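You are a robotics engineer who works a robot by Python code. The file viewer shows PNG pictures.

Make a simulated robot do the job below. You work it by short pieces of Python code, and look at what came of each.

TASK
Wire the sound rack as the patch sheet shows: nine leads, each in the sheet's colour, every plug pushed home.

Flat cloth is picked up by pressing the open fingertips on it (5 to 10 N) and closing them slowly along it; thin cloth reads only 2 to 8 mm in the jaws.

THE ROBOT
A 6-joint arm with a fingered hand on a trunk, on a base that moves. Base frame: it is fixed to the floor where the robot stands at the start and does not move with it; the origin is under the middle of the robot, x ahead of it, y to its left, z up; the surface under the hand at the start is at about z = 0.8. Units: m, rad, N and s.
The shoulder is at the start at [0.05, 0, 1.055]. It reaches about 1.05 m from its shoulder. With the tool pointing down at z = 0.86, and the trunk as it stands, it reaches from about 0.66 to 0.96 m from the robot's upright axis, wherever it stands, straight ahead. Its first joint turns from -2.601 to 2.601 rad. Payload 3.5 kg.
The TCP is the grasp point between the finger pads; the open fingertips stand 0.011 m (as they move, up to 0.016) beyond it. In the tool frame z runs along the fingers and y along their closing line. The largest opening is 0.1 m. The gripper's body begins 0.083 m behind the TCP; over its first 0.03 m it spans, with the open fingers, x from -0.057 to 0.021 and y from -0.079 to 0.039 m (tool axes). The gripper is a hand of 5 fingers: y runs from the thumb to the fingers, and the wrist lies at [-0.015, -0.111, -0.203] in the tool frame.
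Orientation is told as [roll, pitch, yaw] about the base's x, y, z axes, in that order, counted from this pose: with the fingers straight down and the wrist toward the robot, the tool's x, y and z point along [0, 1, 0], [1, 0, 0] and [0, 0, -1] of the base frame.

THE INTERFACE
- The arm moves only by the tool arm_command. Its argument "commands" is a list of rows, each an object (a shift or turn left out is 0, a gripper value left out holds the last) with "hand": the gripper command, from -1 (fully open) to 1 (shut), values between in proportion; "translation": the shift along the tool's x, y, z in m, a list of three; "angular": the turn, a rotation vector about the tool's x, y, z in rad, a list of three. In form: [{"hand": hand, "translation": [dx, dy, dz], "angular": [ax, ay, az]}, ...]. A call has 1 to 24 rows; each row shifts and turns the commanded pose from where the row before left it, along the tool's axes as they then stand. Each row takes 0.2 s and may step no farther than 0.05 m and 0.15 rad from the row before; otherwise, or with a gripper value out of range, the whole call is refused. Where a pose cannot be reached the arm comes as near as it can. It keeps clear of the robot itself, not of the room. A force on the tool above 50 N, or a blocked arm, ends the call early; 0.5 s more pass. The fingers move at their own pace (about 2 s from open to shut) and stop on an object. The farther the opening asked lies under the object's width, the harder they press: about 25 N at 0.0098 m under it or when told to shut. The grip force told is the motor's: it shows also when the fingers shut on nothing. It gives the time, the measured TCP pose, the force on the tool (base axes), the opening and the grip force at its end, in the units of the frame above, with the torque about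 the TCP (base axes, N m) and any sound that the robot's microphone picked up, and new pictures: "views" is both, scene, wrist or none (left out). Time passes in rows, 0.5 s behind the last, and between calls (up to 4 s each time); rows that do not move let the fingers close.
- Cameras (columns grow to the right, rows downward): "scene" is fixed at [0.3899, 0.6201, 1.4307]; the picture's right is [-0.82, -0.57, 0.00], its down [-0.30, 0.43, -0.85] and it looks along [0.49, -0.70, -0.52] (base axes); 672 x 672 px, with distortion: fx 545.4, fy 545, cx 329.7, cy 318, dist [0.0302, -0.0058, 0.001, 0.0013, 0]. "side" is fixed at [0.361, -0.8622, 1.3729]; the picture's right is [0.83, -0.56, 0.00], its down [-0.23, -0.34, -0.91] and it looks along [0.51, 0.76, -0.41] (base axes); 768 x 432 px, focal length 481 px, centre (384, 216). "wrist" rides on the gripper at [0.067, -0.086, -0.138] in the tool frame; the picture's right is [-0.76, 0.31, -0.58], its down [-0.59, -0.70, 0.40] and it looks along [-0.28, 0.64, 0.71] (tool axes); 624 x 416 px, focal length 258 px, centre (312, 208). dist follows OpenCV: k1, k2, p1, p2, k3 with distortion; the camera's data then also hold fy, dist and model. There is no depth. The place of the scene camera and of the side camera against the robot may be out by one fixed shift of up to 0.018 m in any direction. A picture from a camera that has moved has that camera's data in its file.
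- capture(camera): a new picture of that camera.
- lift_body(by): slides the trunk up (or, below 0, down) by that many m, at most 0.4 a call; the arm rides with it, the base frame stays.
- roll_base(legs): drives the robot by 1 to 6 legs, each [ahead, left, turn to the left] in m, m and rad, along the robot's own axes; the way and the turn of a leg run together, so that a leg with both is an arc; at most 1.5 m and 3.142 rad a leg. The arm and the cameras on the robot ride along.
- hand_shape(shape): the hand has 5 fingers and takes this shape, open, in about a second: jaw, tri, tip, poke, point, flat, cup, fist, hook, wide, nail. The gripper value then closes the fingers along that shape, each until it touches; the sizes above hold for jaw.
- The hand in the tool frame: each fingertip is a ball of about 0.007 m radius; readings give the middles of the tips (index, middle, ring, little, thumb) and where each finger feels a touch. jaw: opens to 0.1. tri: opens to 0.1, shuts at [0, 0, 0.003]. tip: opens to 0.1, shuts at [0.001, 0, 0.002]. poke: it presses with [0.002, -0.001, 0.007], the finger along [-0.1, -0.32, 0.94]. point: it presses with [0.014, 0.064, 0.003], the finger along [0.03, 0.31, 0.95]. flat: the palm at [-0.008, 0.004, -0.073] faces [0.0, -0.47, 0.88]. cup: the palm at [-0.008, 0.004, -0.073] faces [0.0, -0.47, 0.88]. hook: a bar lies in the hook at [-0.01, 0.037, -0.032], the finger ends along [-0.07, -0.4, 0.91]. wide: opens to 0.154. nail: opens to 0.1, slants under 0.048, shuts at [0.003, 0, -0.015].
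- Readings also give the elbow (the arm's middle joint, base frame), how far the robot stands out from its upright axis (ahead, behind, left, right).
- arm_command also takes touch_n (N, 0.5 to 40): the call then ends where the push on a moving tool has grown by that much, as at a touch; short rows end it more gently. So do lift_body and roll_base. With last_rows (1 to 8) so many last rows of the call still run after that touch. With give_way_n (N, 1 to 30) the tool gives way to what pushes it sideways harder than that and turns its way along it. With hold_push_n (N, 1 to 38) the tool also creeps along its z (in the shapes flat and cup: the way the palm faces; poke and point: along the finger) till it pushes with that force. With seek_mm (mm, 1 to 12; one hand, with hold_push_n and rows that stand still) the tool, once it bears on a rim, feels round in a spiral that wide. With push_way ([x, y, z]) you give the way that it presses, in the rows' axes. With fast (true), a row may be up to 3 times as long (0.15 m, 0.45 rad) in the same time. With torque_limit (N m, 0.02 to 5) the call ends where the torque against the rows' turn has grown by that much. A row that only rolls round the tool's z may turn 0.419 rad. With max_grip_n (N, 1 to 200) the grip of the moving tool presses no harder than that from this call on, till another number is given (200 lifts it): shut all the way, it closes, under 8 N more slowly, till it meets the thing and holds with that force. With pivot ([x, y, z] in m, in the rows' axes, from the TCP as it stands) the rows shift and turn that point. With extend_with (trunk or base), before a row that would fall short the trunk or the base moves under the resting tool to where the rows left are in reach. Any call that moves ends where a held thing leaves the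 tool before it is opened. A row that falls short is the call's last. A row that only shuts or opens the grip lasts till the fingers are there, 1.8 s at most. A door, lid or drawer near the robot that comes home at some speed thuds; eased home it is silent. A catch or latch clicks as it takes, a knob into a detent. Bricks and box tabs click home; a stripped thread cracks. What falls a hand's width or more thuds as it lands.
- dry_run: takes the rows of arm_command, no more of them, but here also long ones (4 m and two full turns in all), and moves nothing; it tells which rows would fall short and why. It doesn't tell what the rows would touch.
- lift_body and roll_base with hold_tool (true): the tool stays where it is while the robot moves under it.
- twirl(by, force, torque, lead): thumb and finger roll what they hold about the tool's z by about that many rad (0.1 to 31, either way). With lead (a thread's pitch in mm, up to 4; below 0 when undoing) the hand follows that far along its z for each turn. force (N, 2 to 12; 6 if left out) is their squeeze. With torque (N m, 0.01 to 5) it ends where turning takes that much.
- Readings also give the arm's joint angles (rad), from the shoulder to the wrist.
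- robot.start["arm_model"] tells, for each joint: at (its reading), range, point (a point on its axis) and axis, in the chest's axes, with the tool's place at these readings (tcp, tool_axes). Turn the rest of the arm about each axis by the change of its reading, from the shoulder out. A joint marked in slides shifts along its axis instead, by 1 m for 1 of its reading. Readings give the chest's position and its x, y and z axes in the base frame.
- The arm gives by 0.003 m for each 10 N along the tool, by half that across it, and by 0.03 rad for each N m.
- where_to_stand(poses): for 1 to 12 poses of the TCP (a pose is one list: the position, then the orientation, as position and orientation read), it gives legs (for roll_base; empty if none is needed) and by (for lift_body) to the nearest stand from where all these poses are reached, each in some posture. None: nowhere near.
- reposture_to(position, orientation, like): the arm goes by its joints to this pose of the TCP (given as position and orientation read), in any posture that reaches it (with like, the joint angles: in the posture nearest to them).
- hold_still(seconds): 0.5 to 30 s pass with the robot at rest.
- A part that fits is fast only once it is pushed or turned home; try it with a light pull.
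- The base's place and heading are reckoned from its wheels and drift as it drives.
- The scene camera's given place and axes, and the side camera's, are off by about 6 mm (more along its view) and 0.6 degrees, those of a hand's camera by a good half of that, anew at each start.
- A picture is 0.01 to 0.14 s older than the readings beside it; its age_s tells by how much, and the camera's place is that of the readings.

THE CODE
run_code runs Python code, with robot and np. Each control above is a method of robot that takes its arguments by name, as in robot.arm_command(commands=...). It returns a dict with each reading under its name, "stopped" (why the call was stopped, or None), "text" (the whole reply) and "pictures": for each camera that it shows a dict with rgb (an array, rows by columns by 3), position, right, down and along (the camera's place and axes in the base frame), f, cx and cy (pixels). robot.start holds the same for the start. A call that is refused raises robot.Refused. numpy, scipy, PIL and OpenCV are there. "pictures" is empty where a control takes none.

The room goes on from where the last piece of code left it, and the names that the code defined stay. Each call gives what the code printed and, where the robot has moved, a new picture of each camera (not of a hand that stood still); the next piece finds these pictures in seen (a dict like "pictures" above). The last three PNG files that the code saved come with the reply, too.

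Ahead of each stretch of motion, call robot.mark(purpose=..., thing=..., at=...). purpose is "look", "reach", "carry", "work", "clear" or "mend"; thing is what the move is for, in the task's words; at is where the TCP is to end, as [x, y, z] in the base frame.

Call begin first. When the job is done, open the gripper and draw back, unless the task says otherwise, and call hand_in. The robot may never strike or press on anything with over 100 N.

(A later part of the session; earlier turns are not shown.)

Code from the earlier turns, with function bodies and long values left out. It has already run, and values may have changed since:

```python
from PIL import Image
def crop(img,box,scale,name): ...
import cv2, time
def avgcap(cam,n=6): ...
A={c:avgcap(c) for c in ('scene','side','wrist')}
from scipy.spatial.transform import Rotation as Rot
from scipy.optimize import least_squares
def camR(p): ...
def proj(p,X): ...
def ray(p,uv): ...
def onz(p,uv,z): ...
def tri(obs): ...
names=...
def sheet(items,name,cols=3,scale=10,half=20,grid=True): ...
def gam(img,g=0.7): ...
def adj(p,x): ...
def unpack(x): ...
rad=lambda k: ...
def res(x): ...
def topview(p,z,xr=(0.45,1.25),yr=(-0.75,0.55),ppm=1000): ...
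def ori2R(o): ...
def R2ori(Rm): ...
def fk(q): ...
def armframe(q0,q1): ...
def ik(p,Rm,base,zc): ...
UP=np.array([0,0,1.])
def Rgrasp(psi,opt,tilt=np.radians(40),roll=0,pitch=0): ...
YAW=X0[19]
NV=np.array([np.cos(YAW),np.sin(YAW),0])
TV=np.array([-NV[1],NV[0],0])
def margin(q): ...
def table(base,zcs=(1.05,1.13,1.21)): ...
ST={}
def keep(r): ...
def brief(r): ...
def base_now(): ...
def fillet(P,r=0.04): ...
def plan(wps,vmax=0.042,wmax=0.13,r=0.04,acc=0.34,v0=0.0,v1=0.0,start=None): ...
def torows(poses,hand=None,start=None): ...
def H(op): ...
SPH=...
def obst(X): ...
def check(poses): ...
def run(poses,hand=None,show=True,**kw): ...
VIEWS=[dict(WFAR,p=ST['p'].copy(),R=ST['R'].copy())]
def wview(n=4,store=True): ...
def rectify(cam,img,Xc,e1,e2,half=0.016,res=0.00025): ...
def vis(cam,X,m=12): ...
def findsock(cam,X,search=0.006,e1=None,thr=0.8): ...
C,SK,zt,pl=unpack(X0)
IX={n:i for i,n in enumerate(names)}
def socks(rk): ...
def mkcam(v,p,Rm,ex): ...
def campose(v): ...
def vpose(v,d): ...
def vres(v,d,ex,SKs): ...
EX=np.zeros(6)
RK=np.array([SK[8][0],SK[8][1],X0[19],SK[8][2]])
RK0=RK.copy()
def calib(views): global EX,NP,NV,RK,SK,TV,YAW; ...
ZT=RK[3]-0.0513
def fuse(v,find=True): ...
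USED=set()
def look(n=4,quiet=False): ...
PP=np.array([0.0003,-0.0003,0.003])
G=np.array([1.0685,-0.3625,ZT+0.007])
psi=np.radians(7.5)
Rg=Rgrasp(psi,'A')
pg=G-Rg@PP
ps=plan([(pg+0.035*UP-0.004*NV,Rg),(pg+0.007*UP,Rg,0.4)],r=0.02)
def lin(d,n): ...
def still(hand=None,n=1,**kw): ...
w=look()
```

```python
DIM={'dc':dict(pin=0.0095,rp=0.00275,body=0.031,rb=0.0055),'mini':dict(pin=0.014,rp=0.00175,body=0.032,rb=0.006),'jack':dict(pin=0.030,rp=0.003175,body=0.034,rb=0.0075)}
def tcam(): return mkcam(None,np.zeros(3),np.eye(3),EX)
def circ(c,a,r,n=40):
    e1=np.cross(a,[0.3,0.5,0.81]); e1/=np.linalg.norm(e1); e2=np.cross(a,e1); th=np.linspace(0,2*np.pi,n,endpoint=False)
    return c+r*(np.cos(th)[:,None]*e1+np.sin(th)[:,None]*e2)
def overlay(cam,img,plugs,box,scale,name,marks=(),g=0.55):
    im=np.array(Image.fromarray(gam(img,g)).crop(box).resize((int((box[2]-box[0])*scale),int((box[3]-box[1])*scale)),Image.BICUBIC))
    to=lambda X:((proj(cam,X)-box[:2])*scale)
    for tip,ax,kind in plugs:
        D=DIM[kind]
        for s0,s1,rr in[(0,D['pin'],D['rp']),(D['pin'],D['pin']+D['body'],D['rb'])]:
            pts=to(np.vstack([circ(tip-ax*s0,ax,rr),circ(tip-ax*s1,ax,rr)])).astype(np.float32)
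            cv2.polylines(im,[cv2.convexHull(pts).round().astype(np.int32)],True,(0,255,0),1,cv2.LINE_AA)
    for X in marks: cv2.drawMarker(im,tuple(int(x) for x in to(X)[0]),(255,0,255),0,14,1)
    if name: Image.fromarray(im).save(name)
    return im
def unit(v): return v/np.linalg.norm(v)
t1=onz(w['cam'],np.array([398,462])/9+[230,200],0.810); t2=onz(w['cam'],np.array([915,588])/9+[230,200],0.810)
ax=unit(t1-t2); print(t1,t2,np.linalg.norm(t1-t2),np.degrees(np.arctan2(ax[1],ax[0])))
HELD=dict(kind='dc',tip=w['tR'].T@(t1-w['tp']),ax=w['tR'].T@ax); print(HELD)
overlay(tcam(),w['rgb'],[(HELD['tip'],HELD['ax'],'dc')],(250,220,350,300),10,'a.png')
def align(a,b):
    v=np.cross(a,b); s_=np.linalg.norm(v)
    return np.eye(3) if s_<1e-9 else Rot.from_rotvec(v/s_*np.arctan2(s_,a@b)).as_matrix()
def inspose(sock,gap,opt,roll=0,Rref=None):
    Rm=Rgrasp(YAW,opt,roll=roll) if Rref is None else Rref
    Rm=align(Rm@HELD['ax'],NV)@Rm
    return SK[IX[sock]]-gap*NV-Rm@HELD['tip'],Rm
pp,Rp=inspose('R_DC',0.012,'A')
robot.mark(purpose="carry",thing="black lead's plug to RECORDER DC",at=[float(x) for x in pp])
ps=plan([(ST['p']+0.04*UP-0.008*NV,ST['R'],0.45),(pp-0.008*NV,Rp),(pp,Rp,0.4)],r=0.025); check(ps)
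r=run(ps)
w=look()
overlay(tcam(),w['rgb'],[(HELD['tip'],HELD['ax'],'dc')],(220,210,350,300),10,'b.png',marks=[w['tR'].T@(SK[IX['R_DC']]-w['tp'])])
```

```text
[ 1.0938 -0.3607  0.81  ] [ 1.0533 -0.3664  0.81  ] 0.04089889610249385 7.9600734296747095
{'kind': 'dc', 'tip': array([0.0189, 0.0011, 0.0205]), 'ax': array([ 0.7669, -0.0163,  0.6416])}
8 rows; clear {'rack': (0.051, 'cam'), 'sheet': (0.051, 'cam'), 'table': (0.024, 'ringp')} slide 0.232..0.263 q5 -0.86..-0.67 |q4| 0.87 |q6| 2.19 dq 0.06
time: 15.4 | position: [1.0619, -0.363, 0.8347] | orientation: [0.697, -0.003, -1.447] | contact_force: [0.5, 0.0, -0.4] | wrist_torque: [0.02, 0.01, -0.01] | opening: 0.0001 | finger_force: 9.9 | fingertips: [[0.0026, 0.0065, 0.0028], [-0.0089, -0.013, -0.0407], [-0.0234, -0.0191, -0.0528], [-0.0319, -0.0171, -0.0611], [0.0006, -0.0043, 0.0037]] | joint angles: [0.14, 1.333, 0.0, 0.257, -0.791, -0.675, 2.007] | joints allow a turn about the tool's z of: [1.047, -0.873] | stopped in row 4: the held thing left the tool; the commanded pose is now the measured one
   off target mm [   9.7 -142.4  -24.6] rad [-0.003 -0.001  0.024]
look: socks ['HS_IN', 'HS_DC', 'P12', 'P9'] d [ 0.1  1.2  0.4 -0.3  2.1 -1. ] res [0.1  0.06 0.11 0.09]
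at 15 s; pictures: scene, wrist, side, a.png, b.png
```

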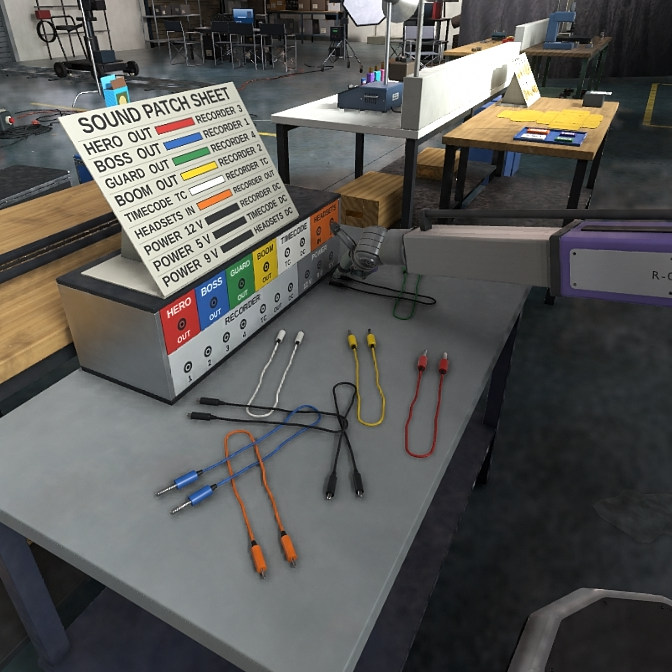

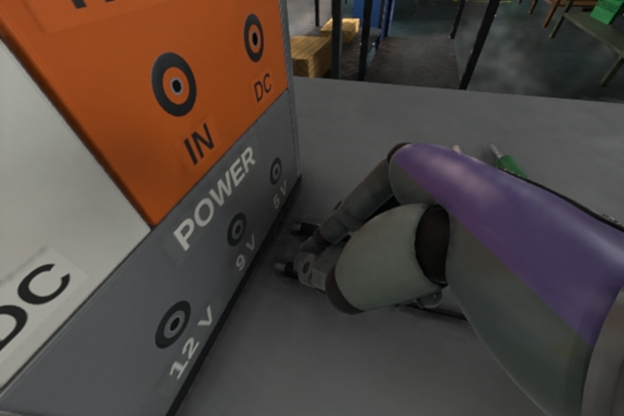

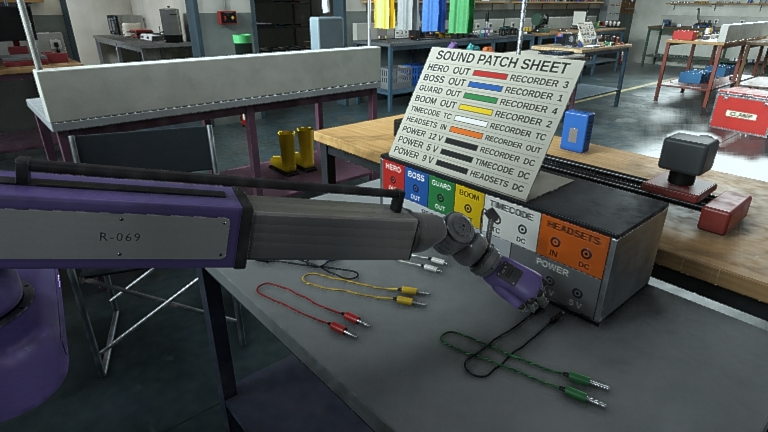

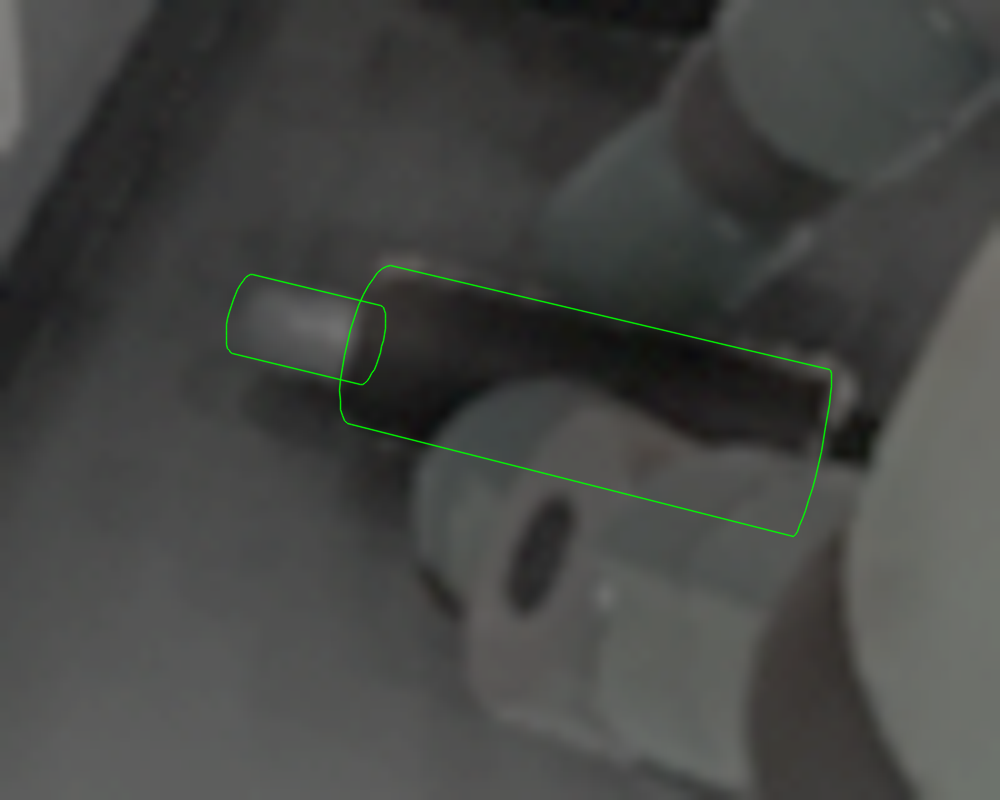

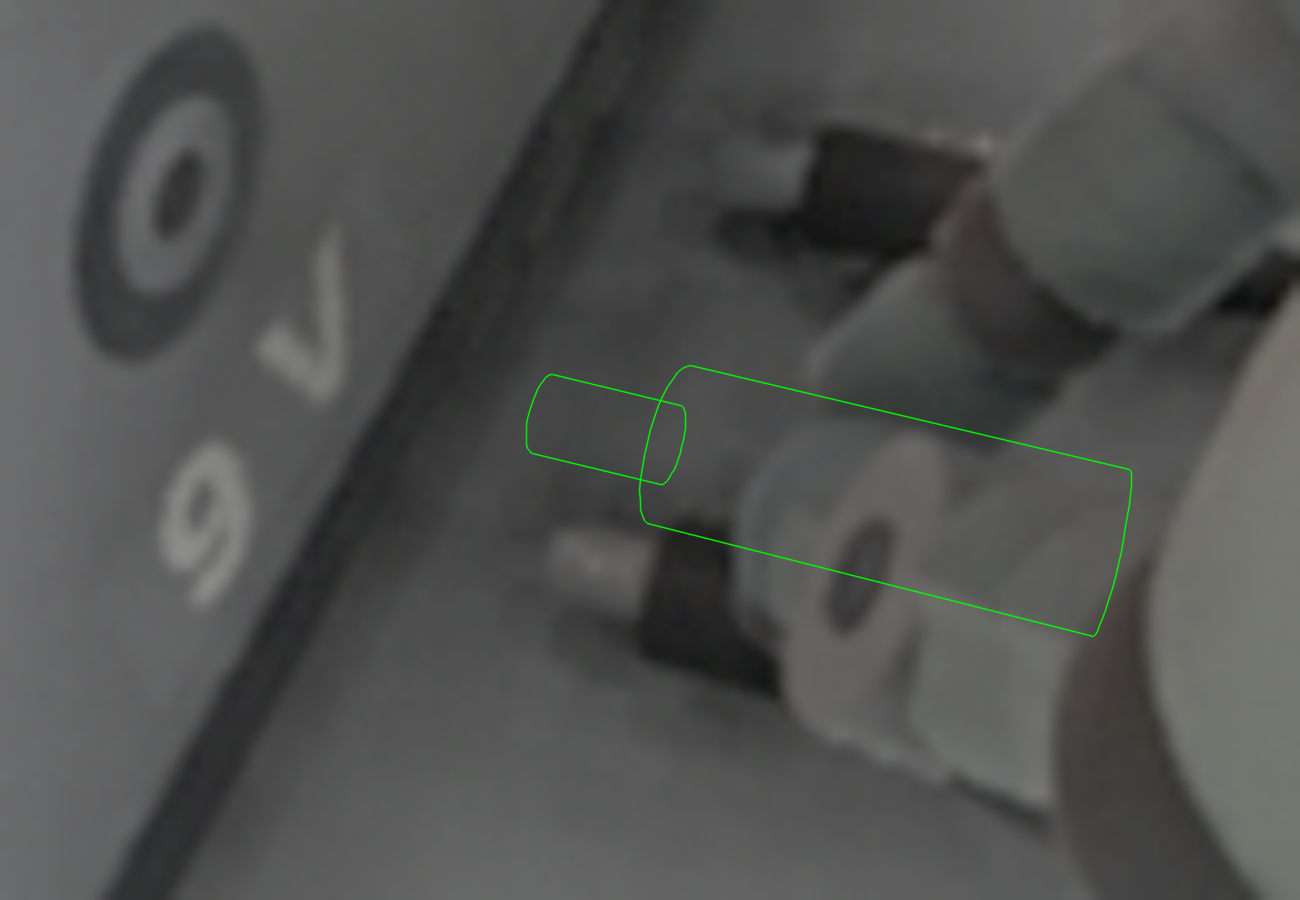

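```python
calib(VIEWS)
tiles=[]
for v in (VIEWS[1],VIEWS[3],VIEWS[5]):
    c0=SK[IX['P9']]-0.03*UP
    im=gam(rectify(v['cam'],v['rgb'],c0,-TV,-UP,0.045,0.0002),0.5)
    for z in np.arange(0.79,0.87,0.005):
        r_=int(round((c0[2]+0.045-z)/0.0002)); cv2.line(im,(0,r_),(15,r_),(255,255,0),1); cv2.putText(im,'%.3f'%z,(17,r_+4),0,0.35,(255,255,0),1)
    tiles.append(im)
t2=[]
for c in ('scene','side'):
    c0=SK[IX['R2' if c=='scene' else 'P12']]-0.03*UP
    c0=c0+ (socks(RK0)[0]-socks(RK)[0])
    im=gam(rectify(C[c],A[c]['rgb'],c0,-TV,-UP,0.045,0.0002),0.5); t2.append(im)
t2.append(t2[0]*0)
Image.fromarray(np.vstack([np.hstack(tiles),np.hstack(t2)])).save('a.png')
# plug C1 pin from several views
obs=[(VIEWS[1]['cam'],np.array([255,402])/9+[230,210]),(VIEWS[3]['cam'],np.array([568,102])/9+[230,200]),(VIEWS[5]['cam'],np.array([712,160])/10+[220,210])]
print(tri(obs))
crop(gam(VIEWS[0]['rgb'],0.55),(190,225,270,285),12,'b.png')
print([proj(VIEWS[0]['cam'],np.array([1.0904,-0.3991,z]))[0] for z in (0.805,0.81)])
```

```text
EX [-0.0003  0.0018  0.0041 -0.0018 -0.0022 -0.0039] sd [0.0011 0.0012 0.0021 0.0017 0.0011 0.0023]
RK [1.051  0.1255 0.1183 0.8551] sd [0.0016 0.0011 0.0028 0.0022] rms 0.52
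[ 1.0982 -0.3957  0.8134]
[array([232.0557, 252.0842]), array([232.69  , 251.5922])]
at 15 s; pictures: a.png, b.png
```

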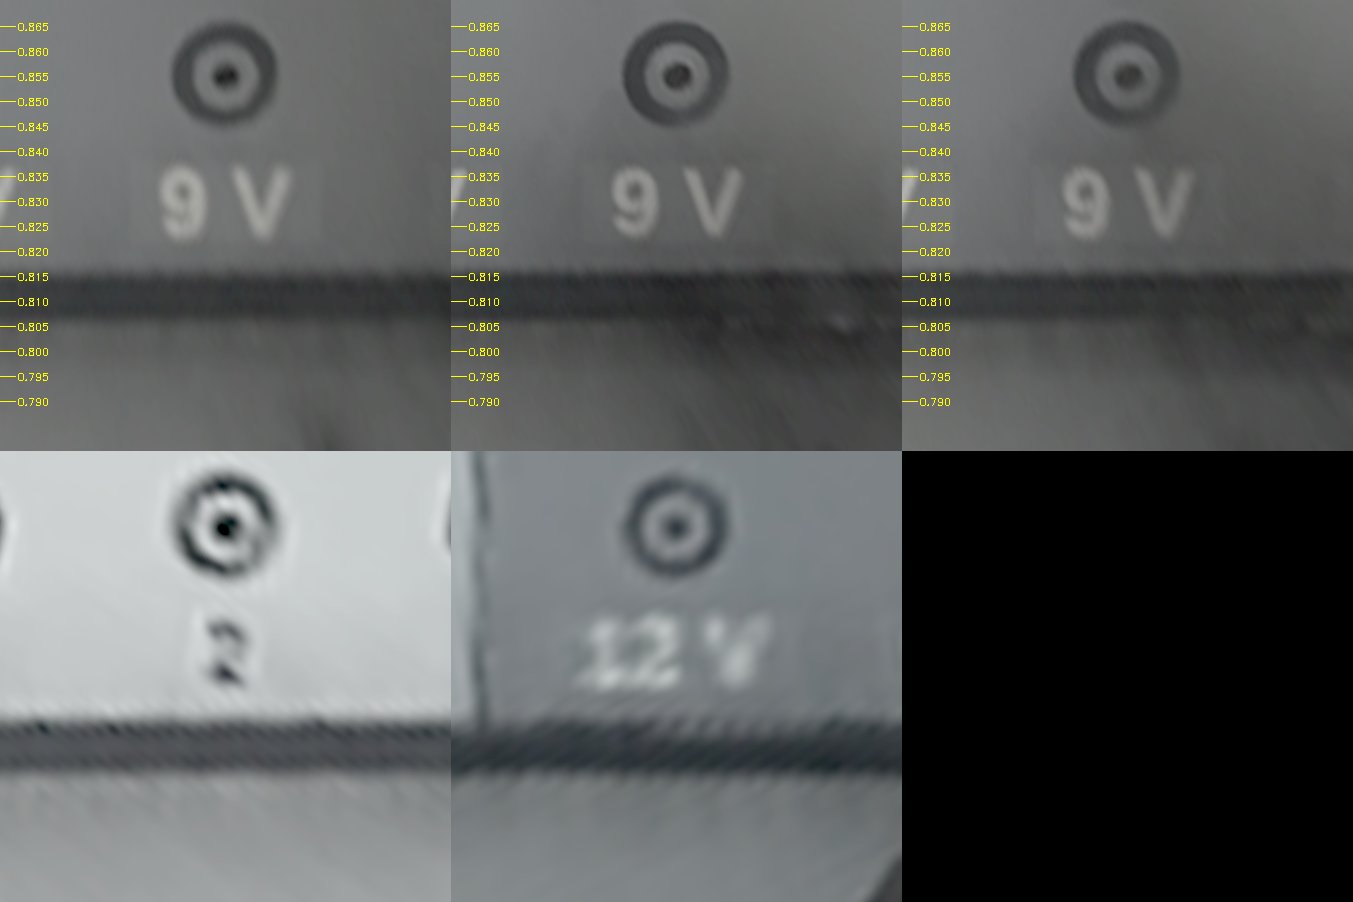

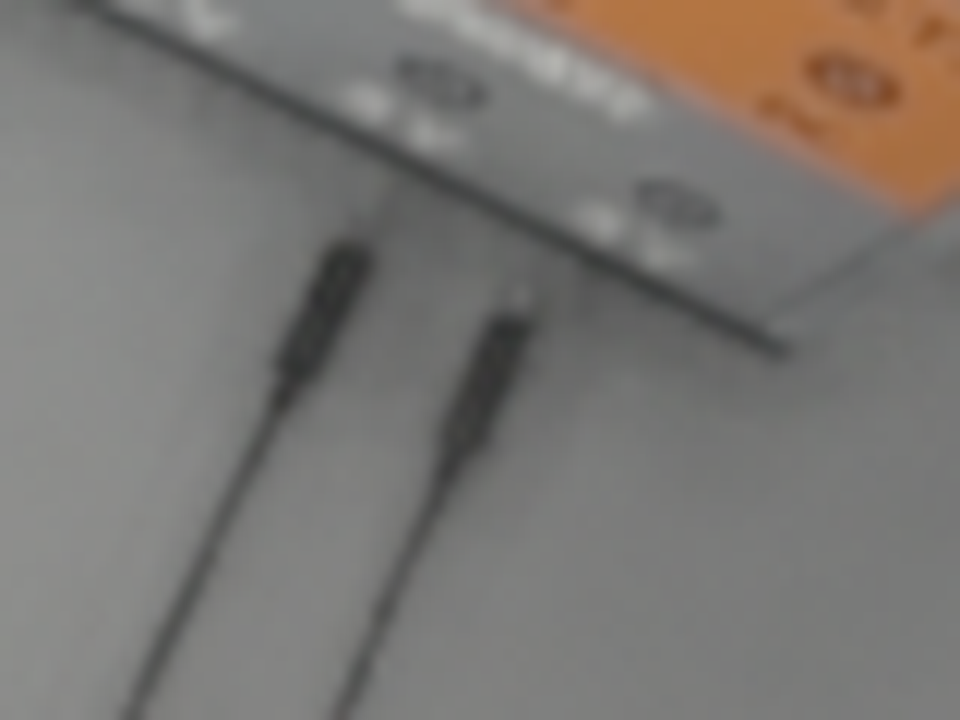

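```python
ZT=RK[3]-0.0505
robot.mark(purpose="mend",thing="black lead's first plug",at=[1.06,-0.365,0.80])
r=keep(robot.hand_shape(shape="nail")); brief(r)
w=look()
crop(gam(w['rgb'],0.55),(220,150,420,400),4.5,'a.png')
sd=avgcap('side',2); crop(gam(sd['rgb'],0.55),(430,190,590,330),8,'b.png')
```

```text
time: 16.3 | position: [1.0618, -0.3631, 0.835] | orientation: [0.697, -0.003, -1.447] | contact_force: [0.2, -0.7, 0.3] | wrist_torque: [-0.04, 0.05, -0.03] | opening: 0.0956 | finger_force: 0.0 | fingertips: [[0.0007, 0.0525, 0.0016], [-0.0098, -0.0128, -0.0335], [-0.0242, -0.0174, -0.0425], [-0.0326, -0.0164, -0.0511], [0.0005, -0.0543, 0.0038]] | joint angles: [0.14, 1.333, 0.0, 0.257, -0.791, -0.675, 2.007]
look: socks ['HS_IN', 'HS_DC', 'P12', 'P9'] d [ 0.   1.9  0.2 -0.2  1.5 -0.7] res [0.04 0.03 0.07 0.11]
at 16 s; pictures: scene, wrist, side, a.png, b.png
```

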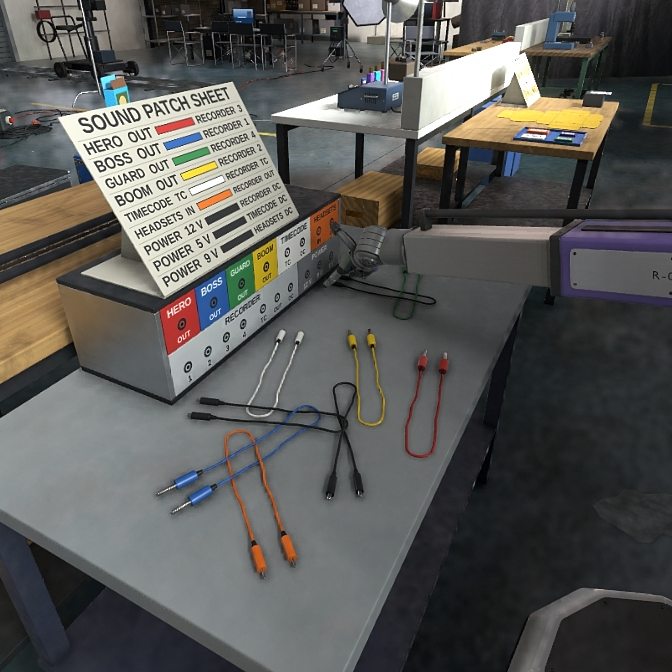

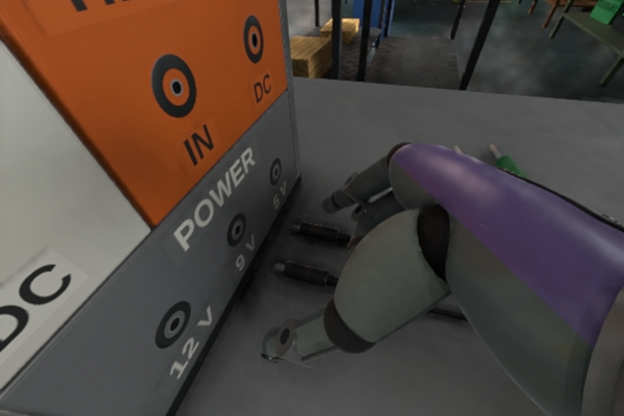

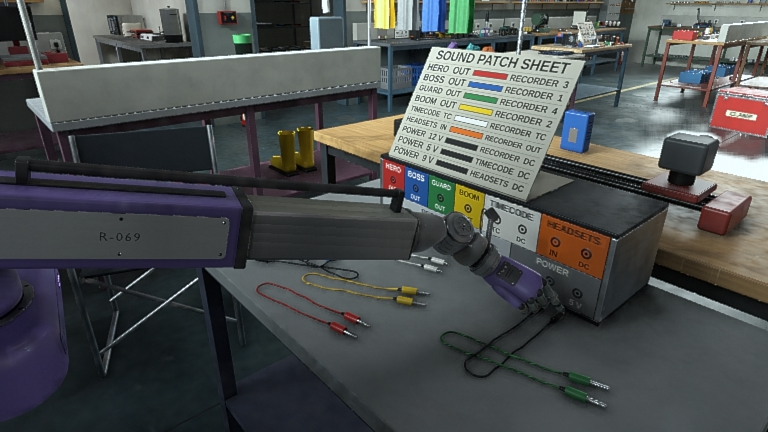

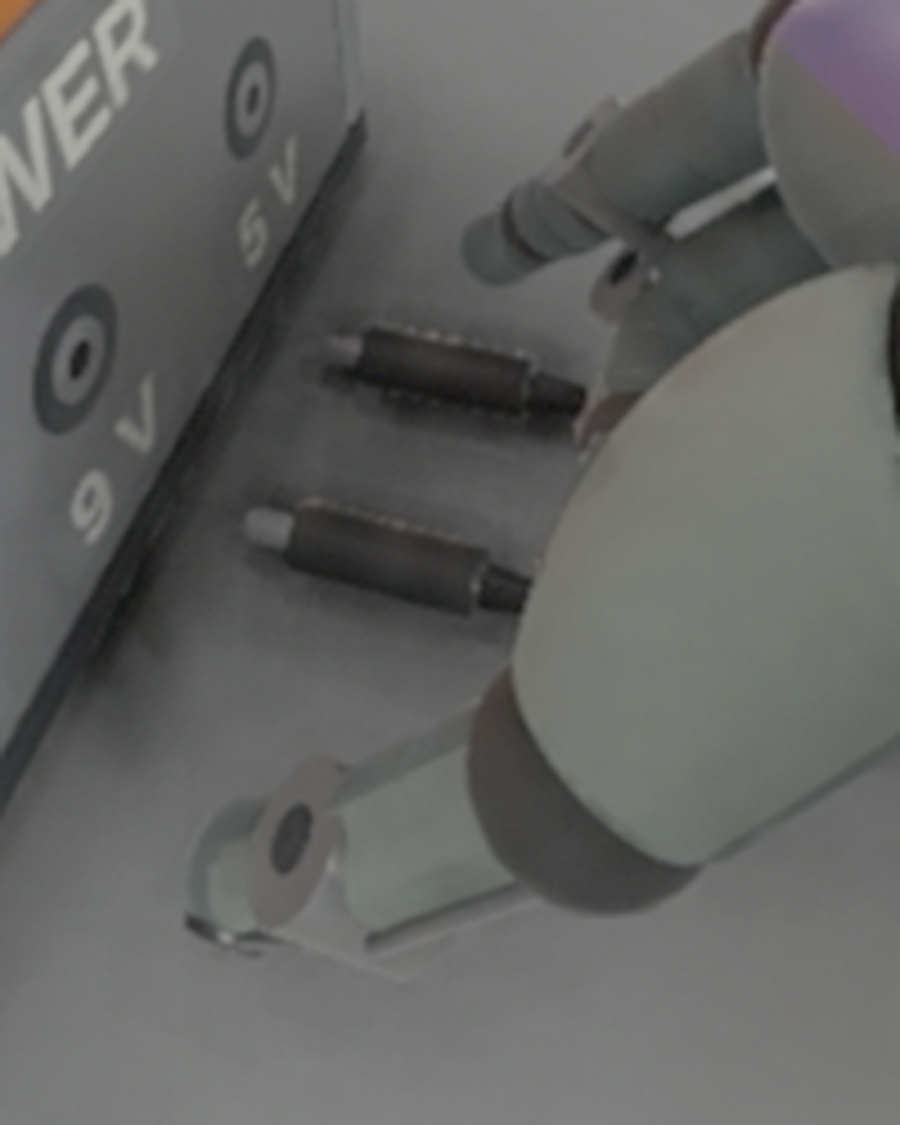

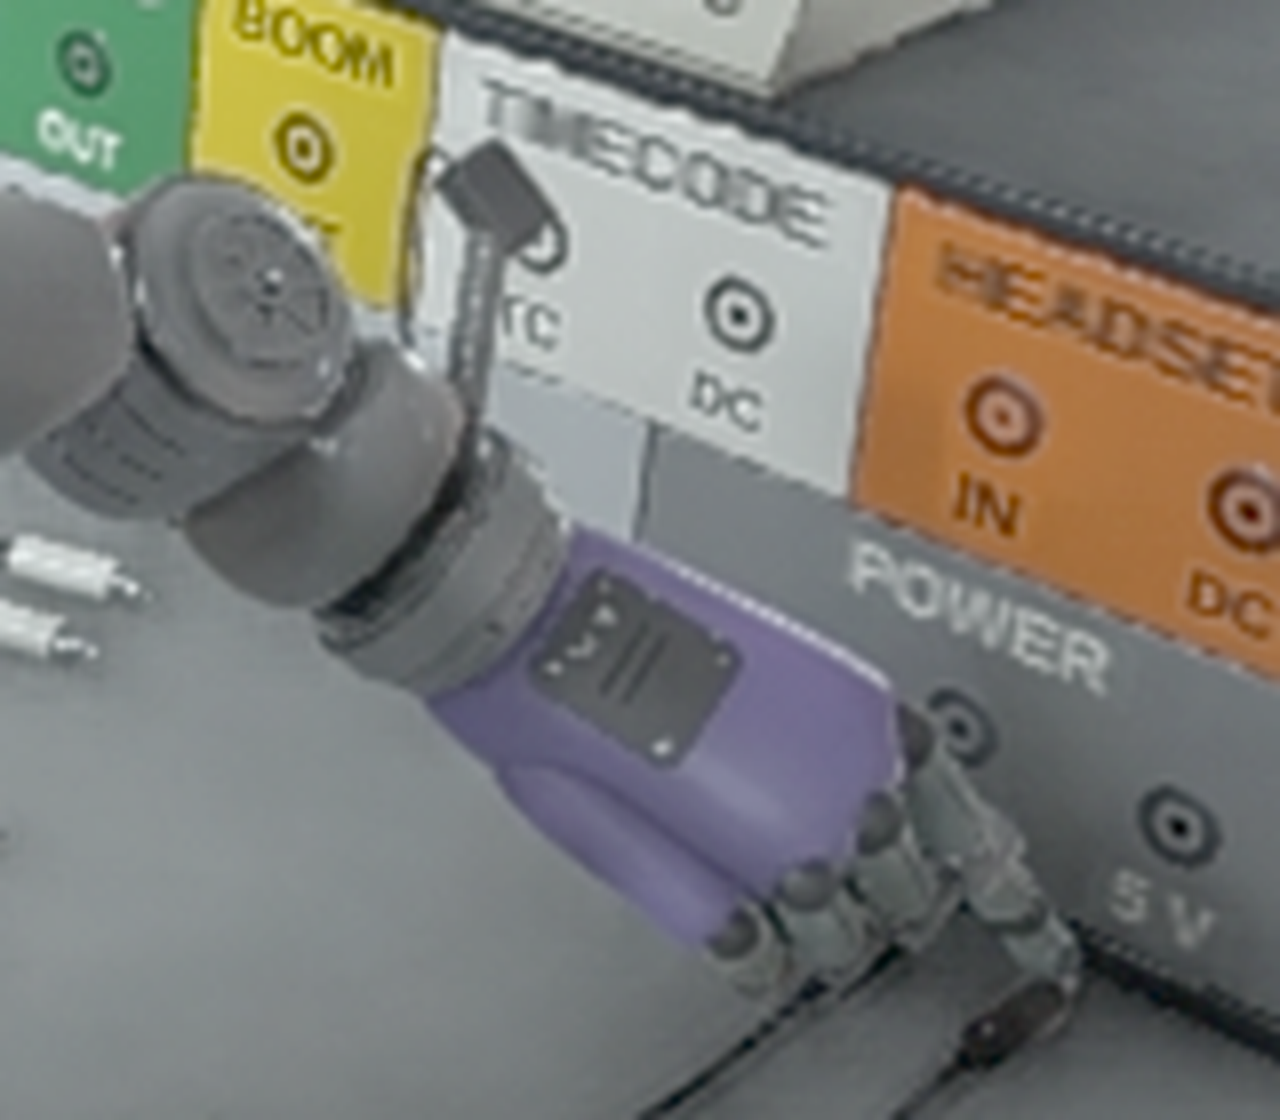

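```python
w['tipobs']={0:np.array([494,252])/4.5+[220,150]}
ZA=ZT+0.0055
t1=onz(w['cam'],np.array([292,532])/4.5+[220,150],ZA); t2=onz(w['cam'],np.array([478,582])/4.5+[220,150],ZA); print(t1,t2)
TILT=np.radians(27)
PPn=np.array([0.003,0,-0.012])
G=(t1+t2)/2; psi=np.arctan2(*(t1-t2)[[1,0]]); Rg=Rgrasp(psi,'A',TILT); print(G,np.degrees(psi))
SPH[0]=((0.070,-0.093,-0.146),0.018,'cam')
ps=plan([(G+0.020*UP-Rg@PPn,Rg,0.5)]); ps=ps+[ps[-1]]*3; check(ps)
r=run(ps,H(0.022))
w=look()
crop(gam(w['rgb'],0.55),(240,210,380,340),9,'a.png')
sd=avgcap('side',2); crop(gam(sd['rgb'],0.55),(490,260,570,330),14,'b.png')
sd=avgcap('scene',2); crop(gam(sd['rgb'],0.55),(310,225,390,300),14,'c.png')
print((w['tp']+w['tips']@w['tR'].T)); print(proj(tcam(),w['tips']))
```

```text
[ 1.0845 -0.3604  0.8101] [ 1.0527 -0.3646  0.8101]
[ 1.0686 -0.3625  0.8101] 7.467023329328841
8 rows; clear {'rack': (0.024, 'cam'), 'sheet': (0.029, 'cam'), 'table': (0.029, 'ringp')} slide 0.262..0.298 q5 -0.87..-0.70 |q4| 0.77 |q6| 1.97 dq 0.06
time: 18.4 | position: [1.072, -0.3625, 0.8165] | orientation: [0.47, 0.002, -1.443] | contact_force: [-0.2, -0.2, -0.3] | mean force: [-0.12, -0.09, -0.09] | wrist_torque: [-0.01, 0.03, 0.03] | opening: 0.0218 | finger_force: 0.1 | fingertips: [[0.0031, 0.017, -0.0154], [-0.0098, -0.0128, -0.0335], [-0.024, -0.0173, -0.0406], [-0.034, -0.0159, -0.0496], [0.0015, -0.0197, -0.015]] | joint angles: [0.127, 1.361, 0.0, 0.298, -0.688, -0.871, 1.791] | joints allow a turn about the tool's z of: [0.349, -0.873]
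   off target mm [ 0.6 -0.4 -1.6] rad [ 0.002  0.001 -0.003]
look: socks [] d [ 0.4  0.4  0.3 -0.3  0.3  0.9] res []
[[ 1.0705 -0.3796  0.8319]
 [ 1.0471 -0.3525  0.8423]
 [ 1.0308 -0.3501  0.8422]
 [ 1.0181 -0.3532  0.8457]
 [ 1.0645 -0.3433  0.8309]]
[[329.5838 229.4792]
 [353.5337 273.3558]
 [380.392  291.9383]
 [407.4693 296.2875]
 [313.8466 280.675 ]]
at 18 s; pictures: scene, wrist, side, a.png, b.png, c.png
```

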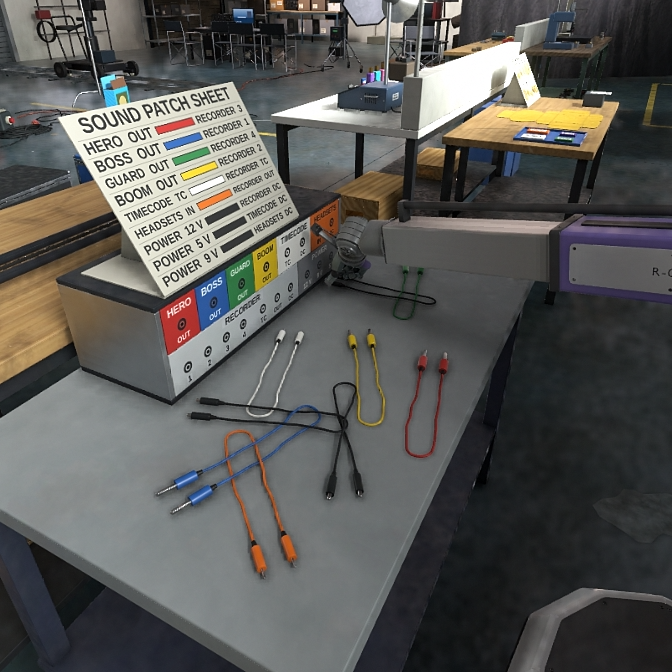

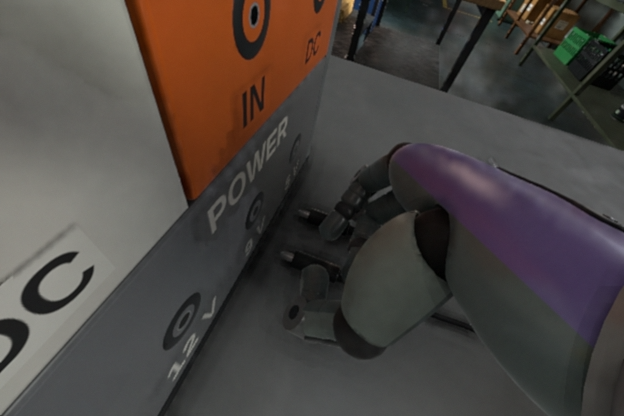

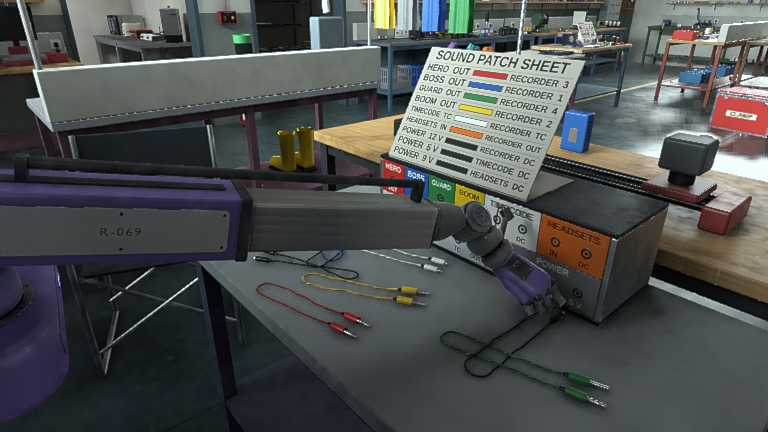

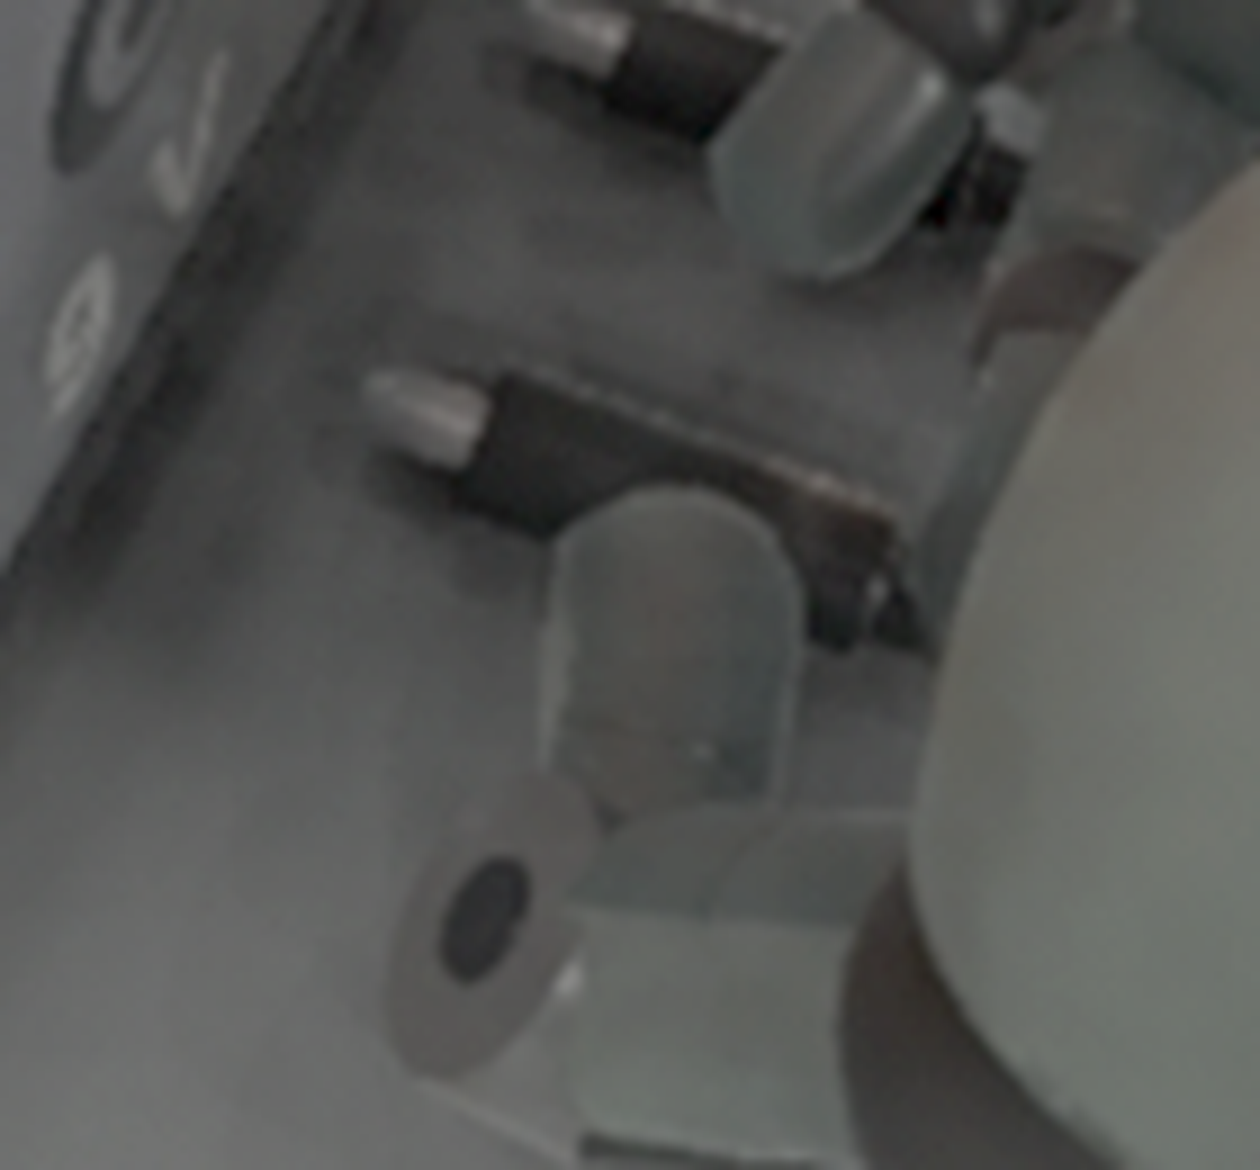

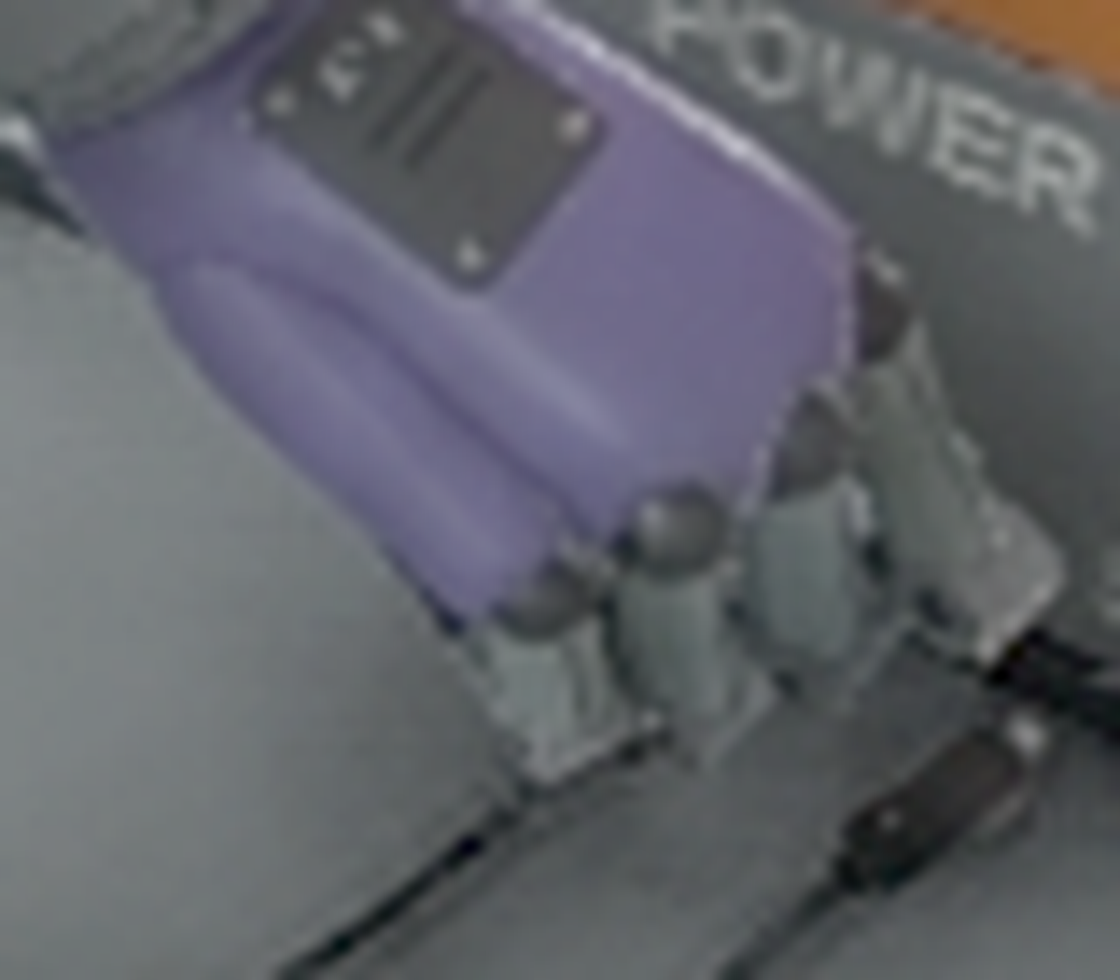

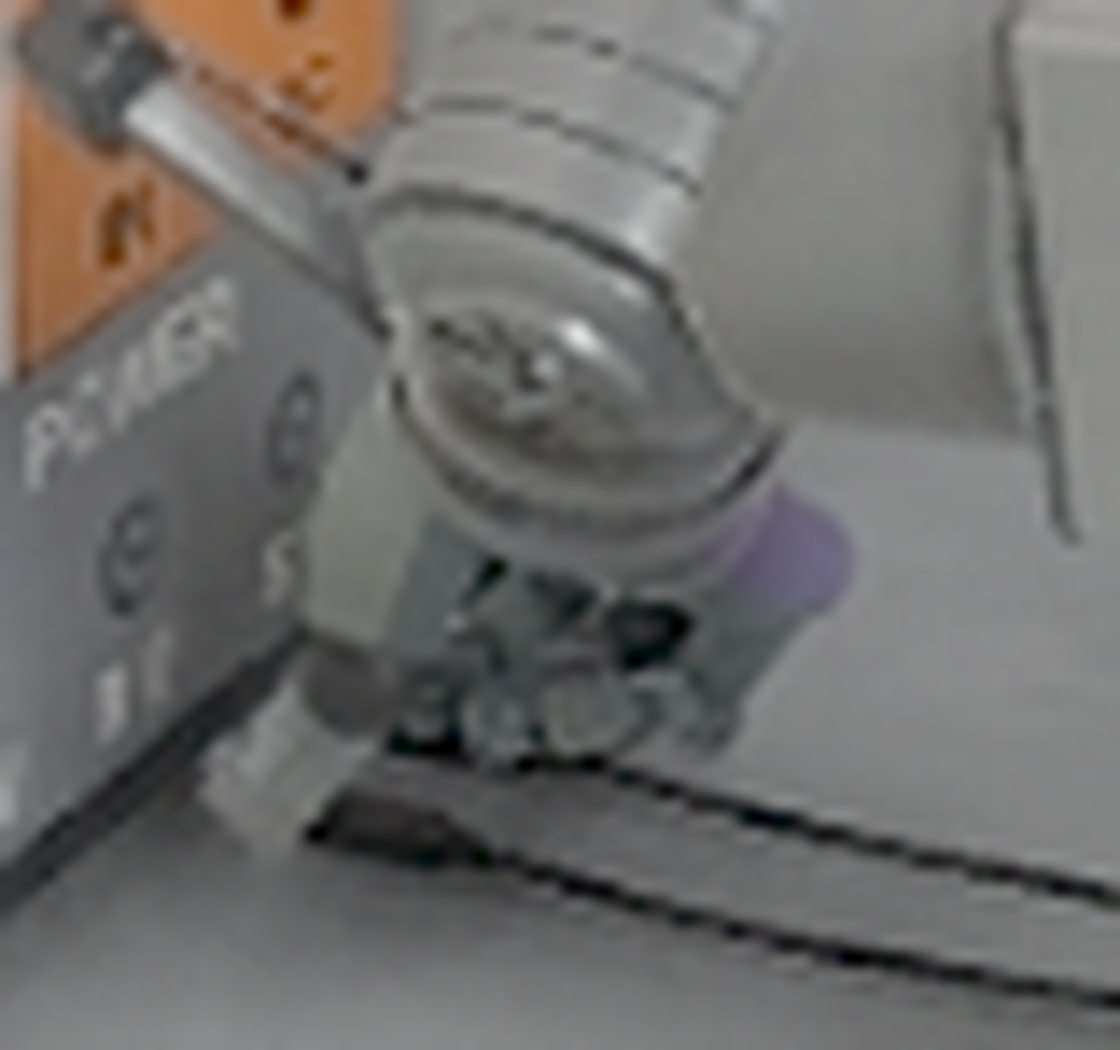

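```python
w['tipobs']={0:np.array([330,229.8]),4:np.array([315,278.])}
mid=(w['tp']+w['tips']@w['tR'].T)[[0,4]].mean(0)
d=G-mid; d[2]=-0.024; print(d)
ps=[(ST['p']+np.r_[d[:2]*min(1,k*2),d[2]*k],ST['R']) for k in (0.2,0.4,0.55,0.65,0.72,0.79,0.86,0.93,1.0)]
r=run(ps,touch_n=3.0)
w=look()
crop(gam(w['rgb'],0.55),(240,200,380,330),9,'a.png')
print((w['tp']+w['tips']@w['tR'].T))
```

```text
[ 0.0011 -0.0011 -0.024 ]
time: 20.8 | position: [1.0726, -0.3625, 0.7943] | orientation: [0.47, 0.001, -1.443] | contact_force: [1.9, -0.2, 1.6] | wrist_torque: [-0.04, 0.0, -0.01] | opening: 0.0219 | finger_force: 0.1 | fingertips: [[0.0033, 0.0183, -0.0153], [-0.0084, -0.0109, -0.0316], [-0.0244, -0.0162, -0.0409], [-0.0329, -0.0162, -0.049], [0.0028, -0.0189, -0.0149]] | touch: [[-0.0017, 0.0158, -0.0065], -, -, -, [-0.001, -0.02, -0.0071]] | joint angles: [0.129, 1.333, 0.0, 0.304, -0.703, -0.848, 1.813] | joints allow a turn about the tool's z of: [0.349, -0.698]
   off target mm [-1.   0.7  1.5] rad [-0.001 -0.    -0.001]
look: socks [] d [ 0.2  0.4 -0.1 -0.5  0.5  0.4] res []
[[ 1.0712 -0.3808  0.8093]
 [ 1.0498 -0.3541  0.8186]
 [ 1.0308 -0.3512  0.8196]
 [ 1.0196 -0.3526  0.823 ]
 [ 1.0662 -0.3439  0.8087]]
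at 21 s; pictures: scene, wrist, side, a.png
```

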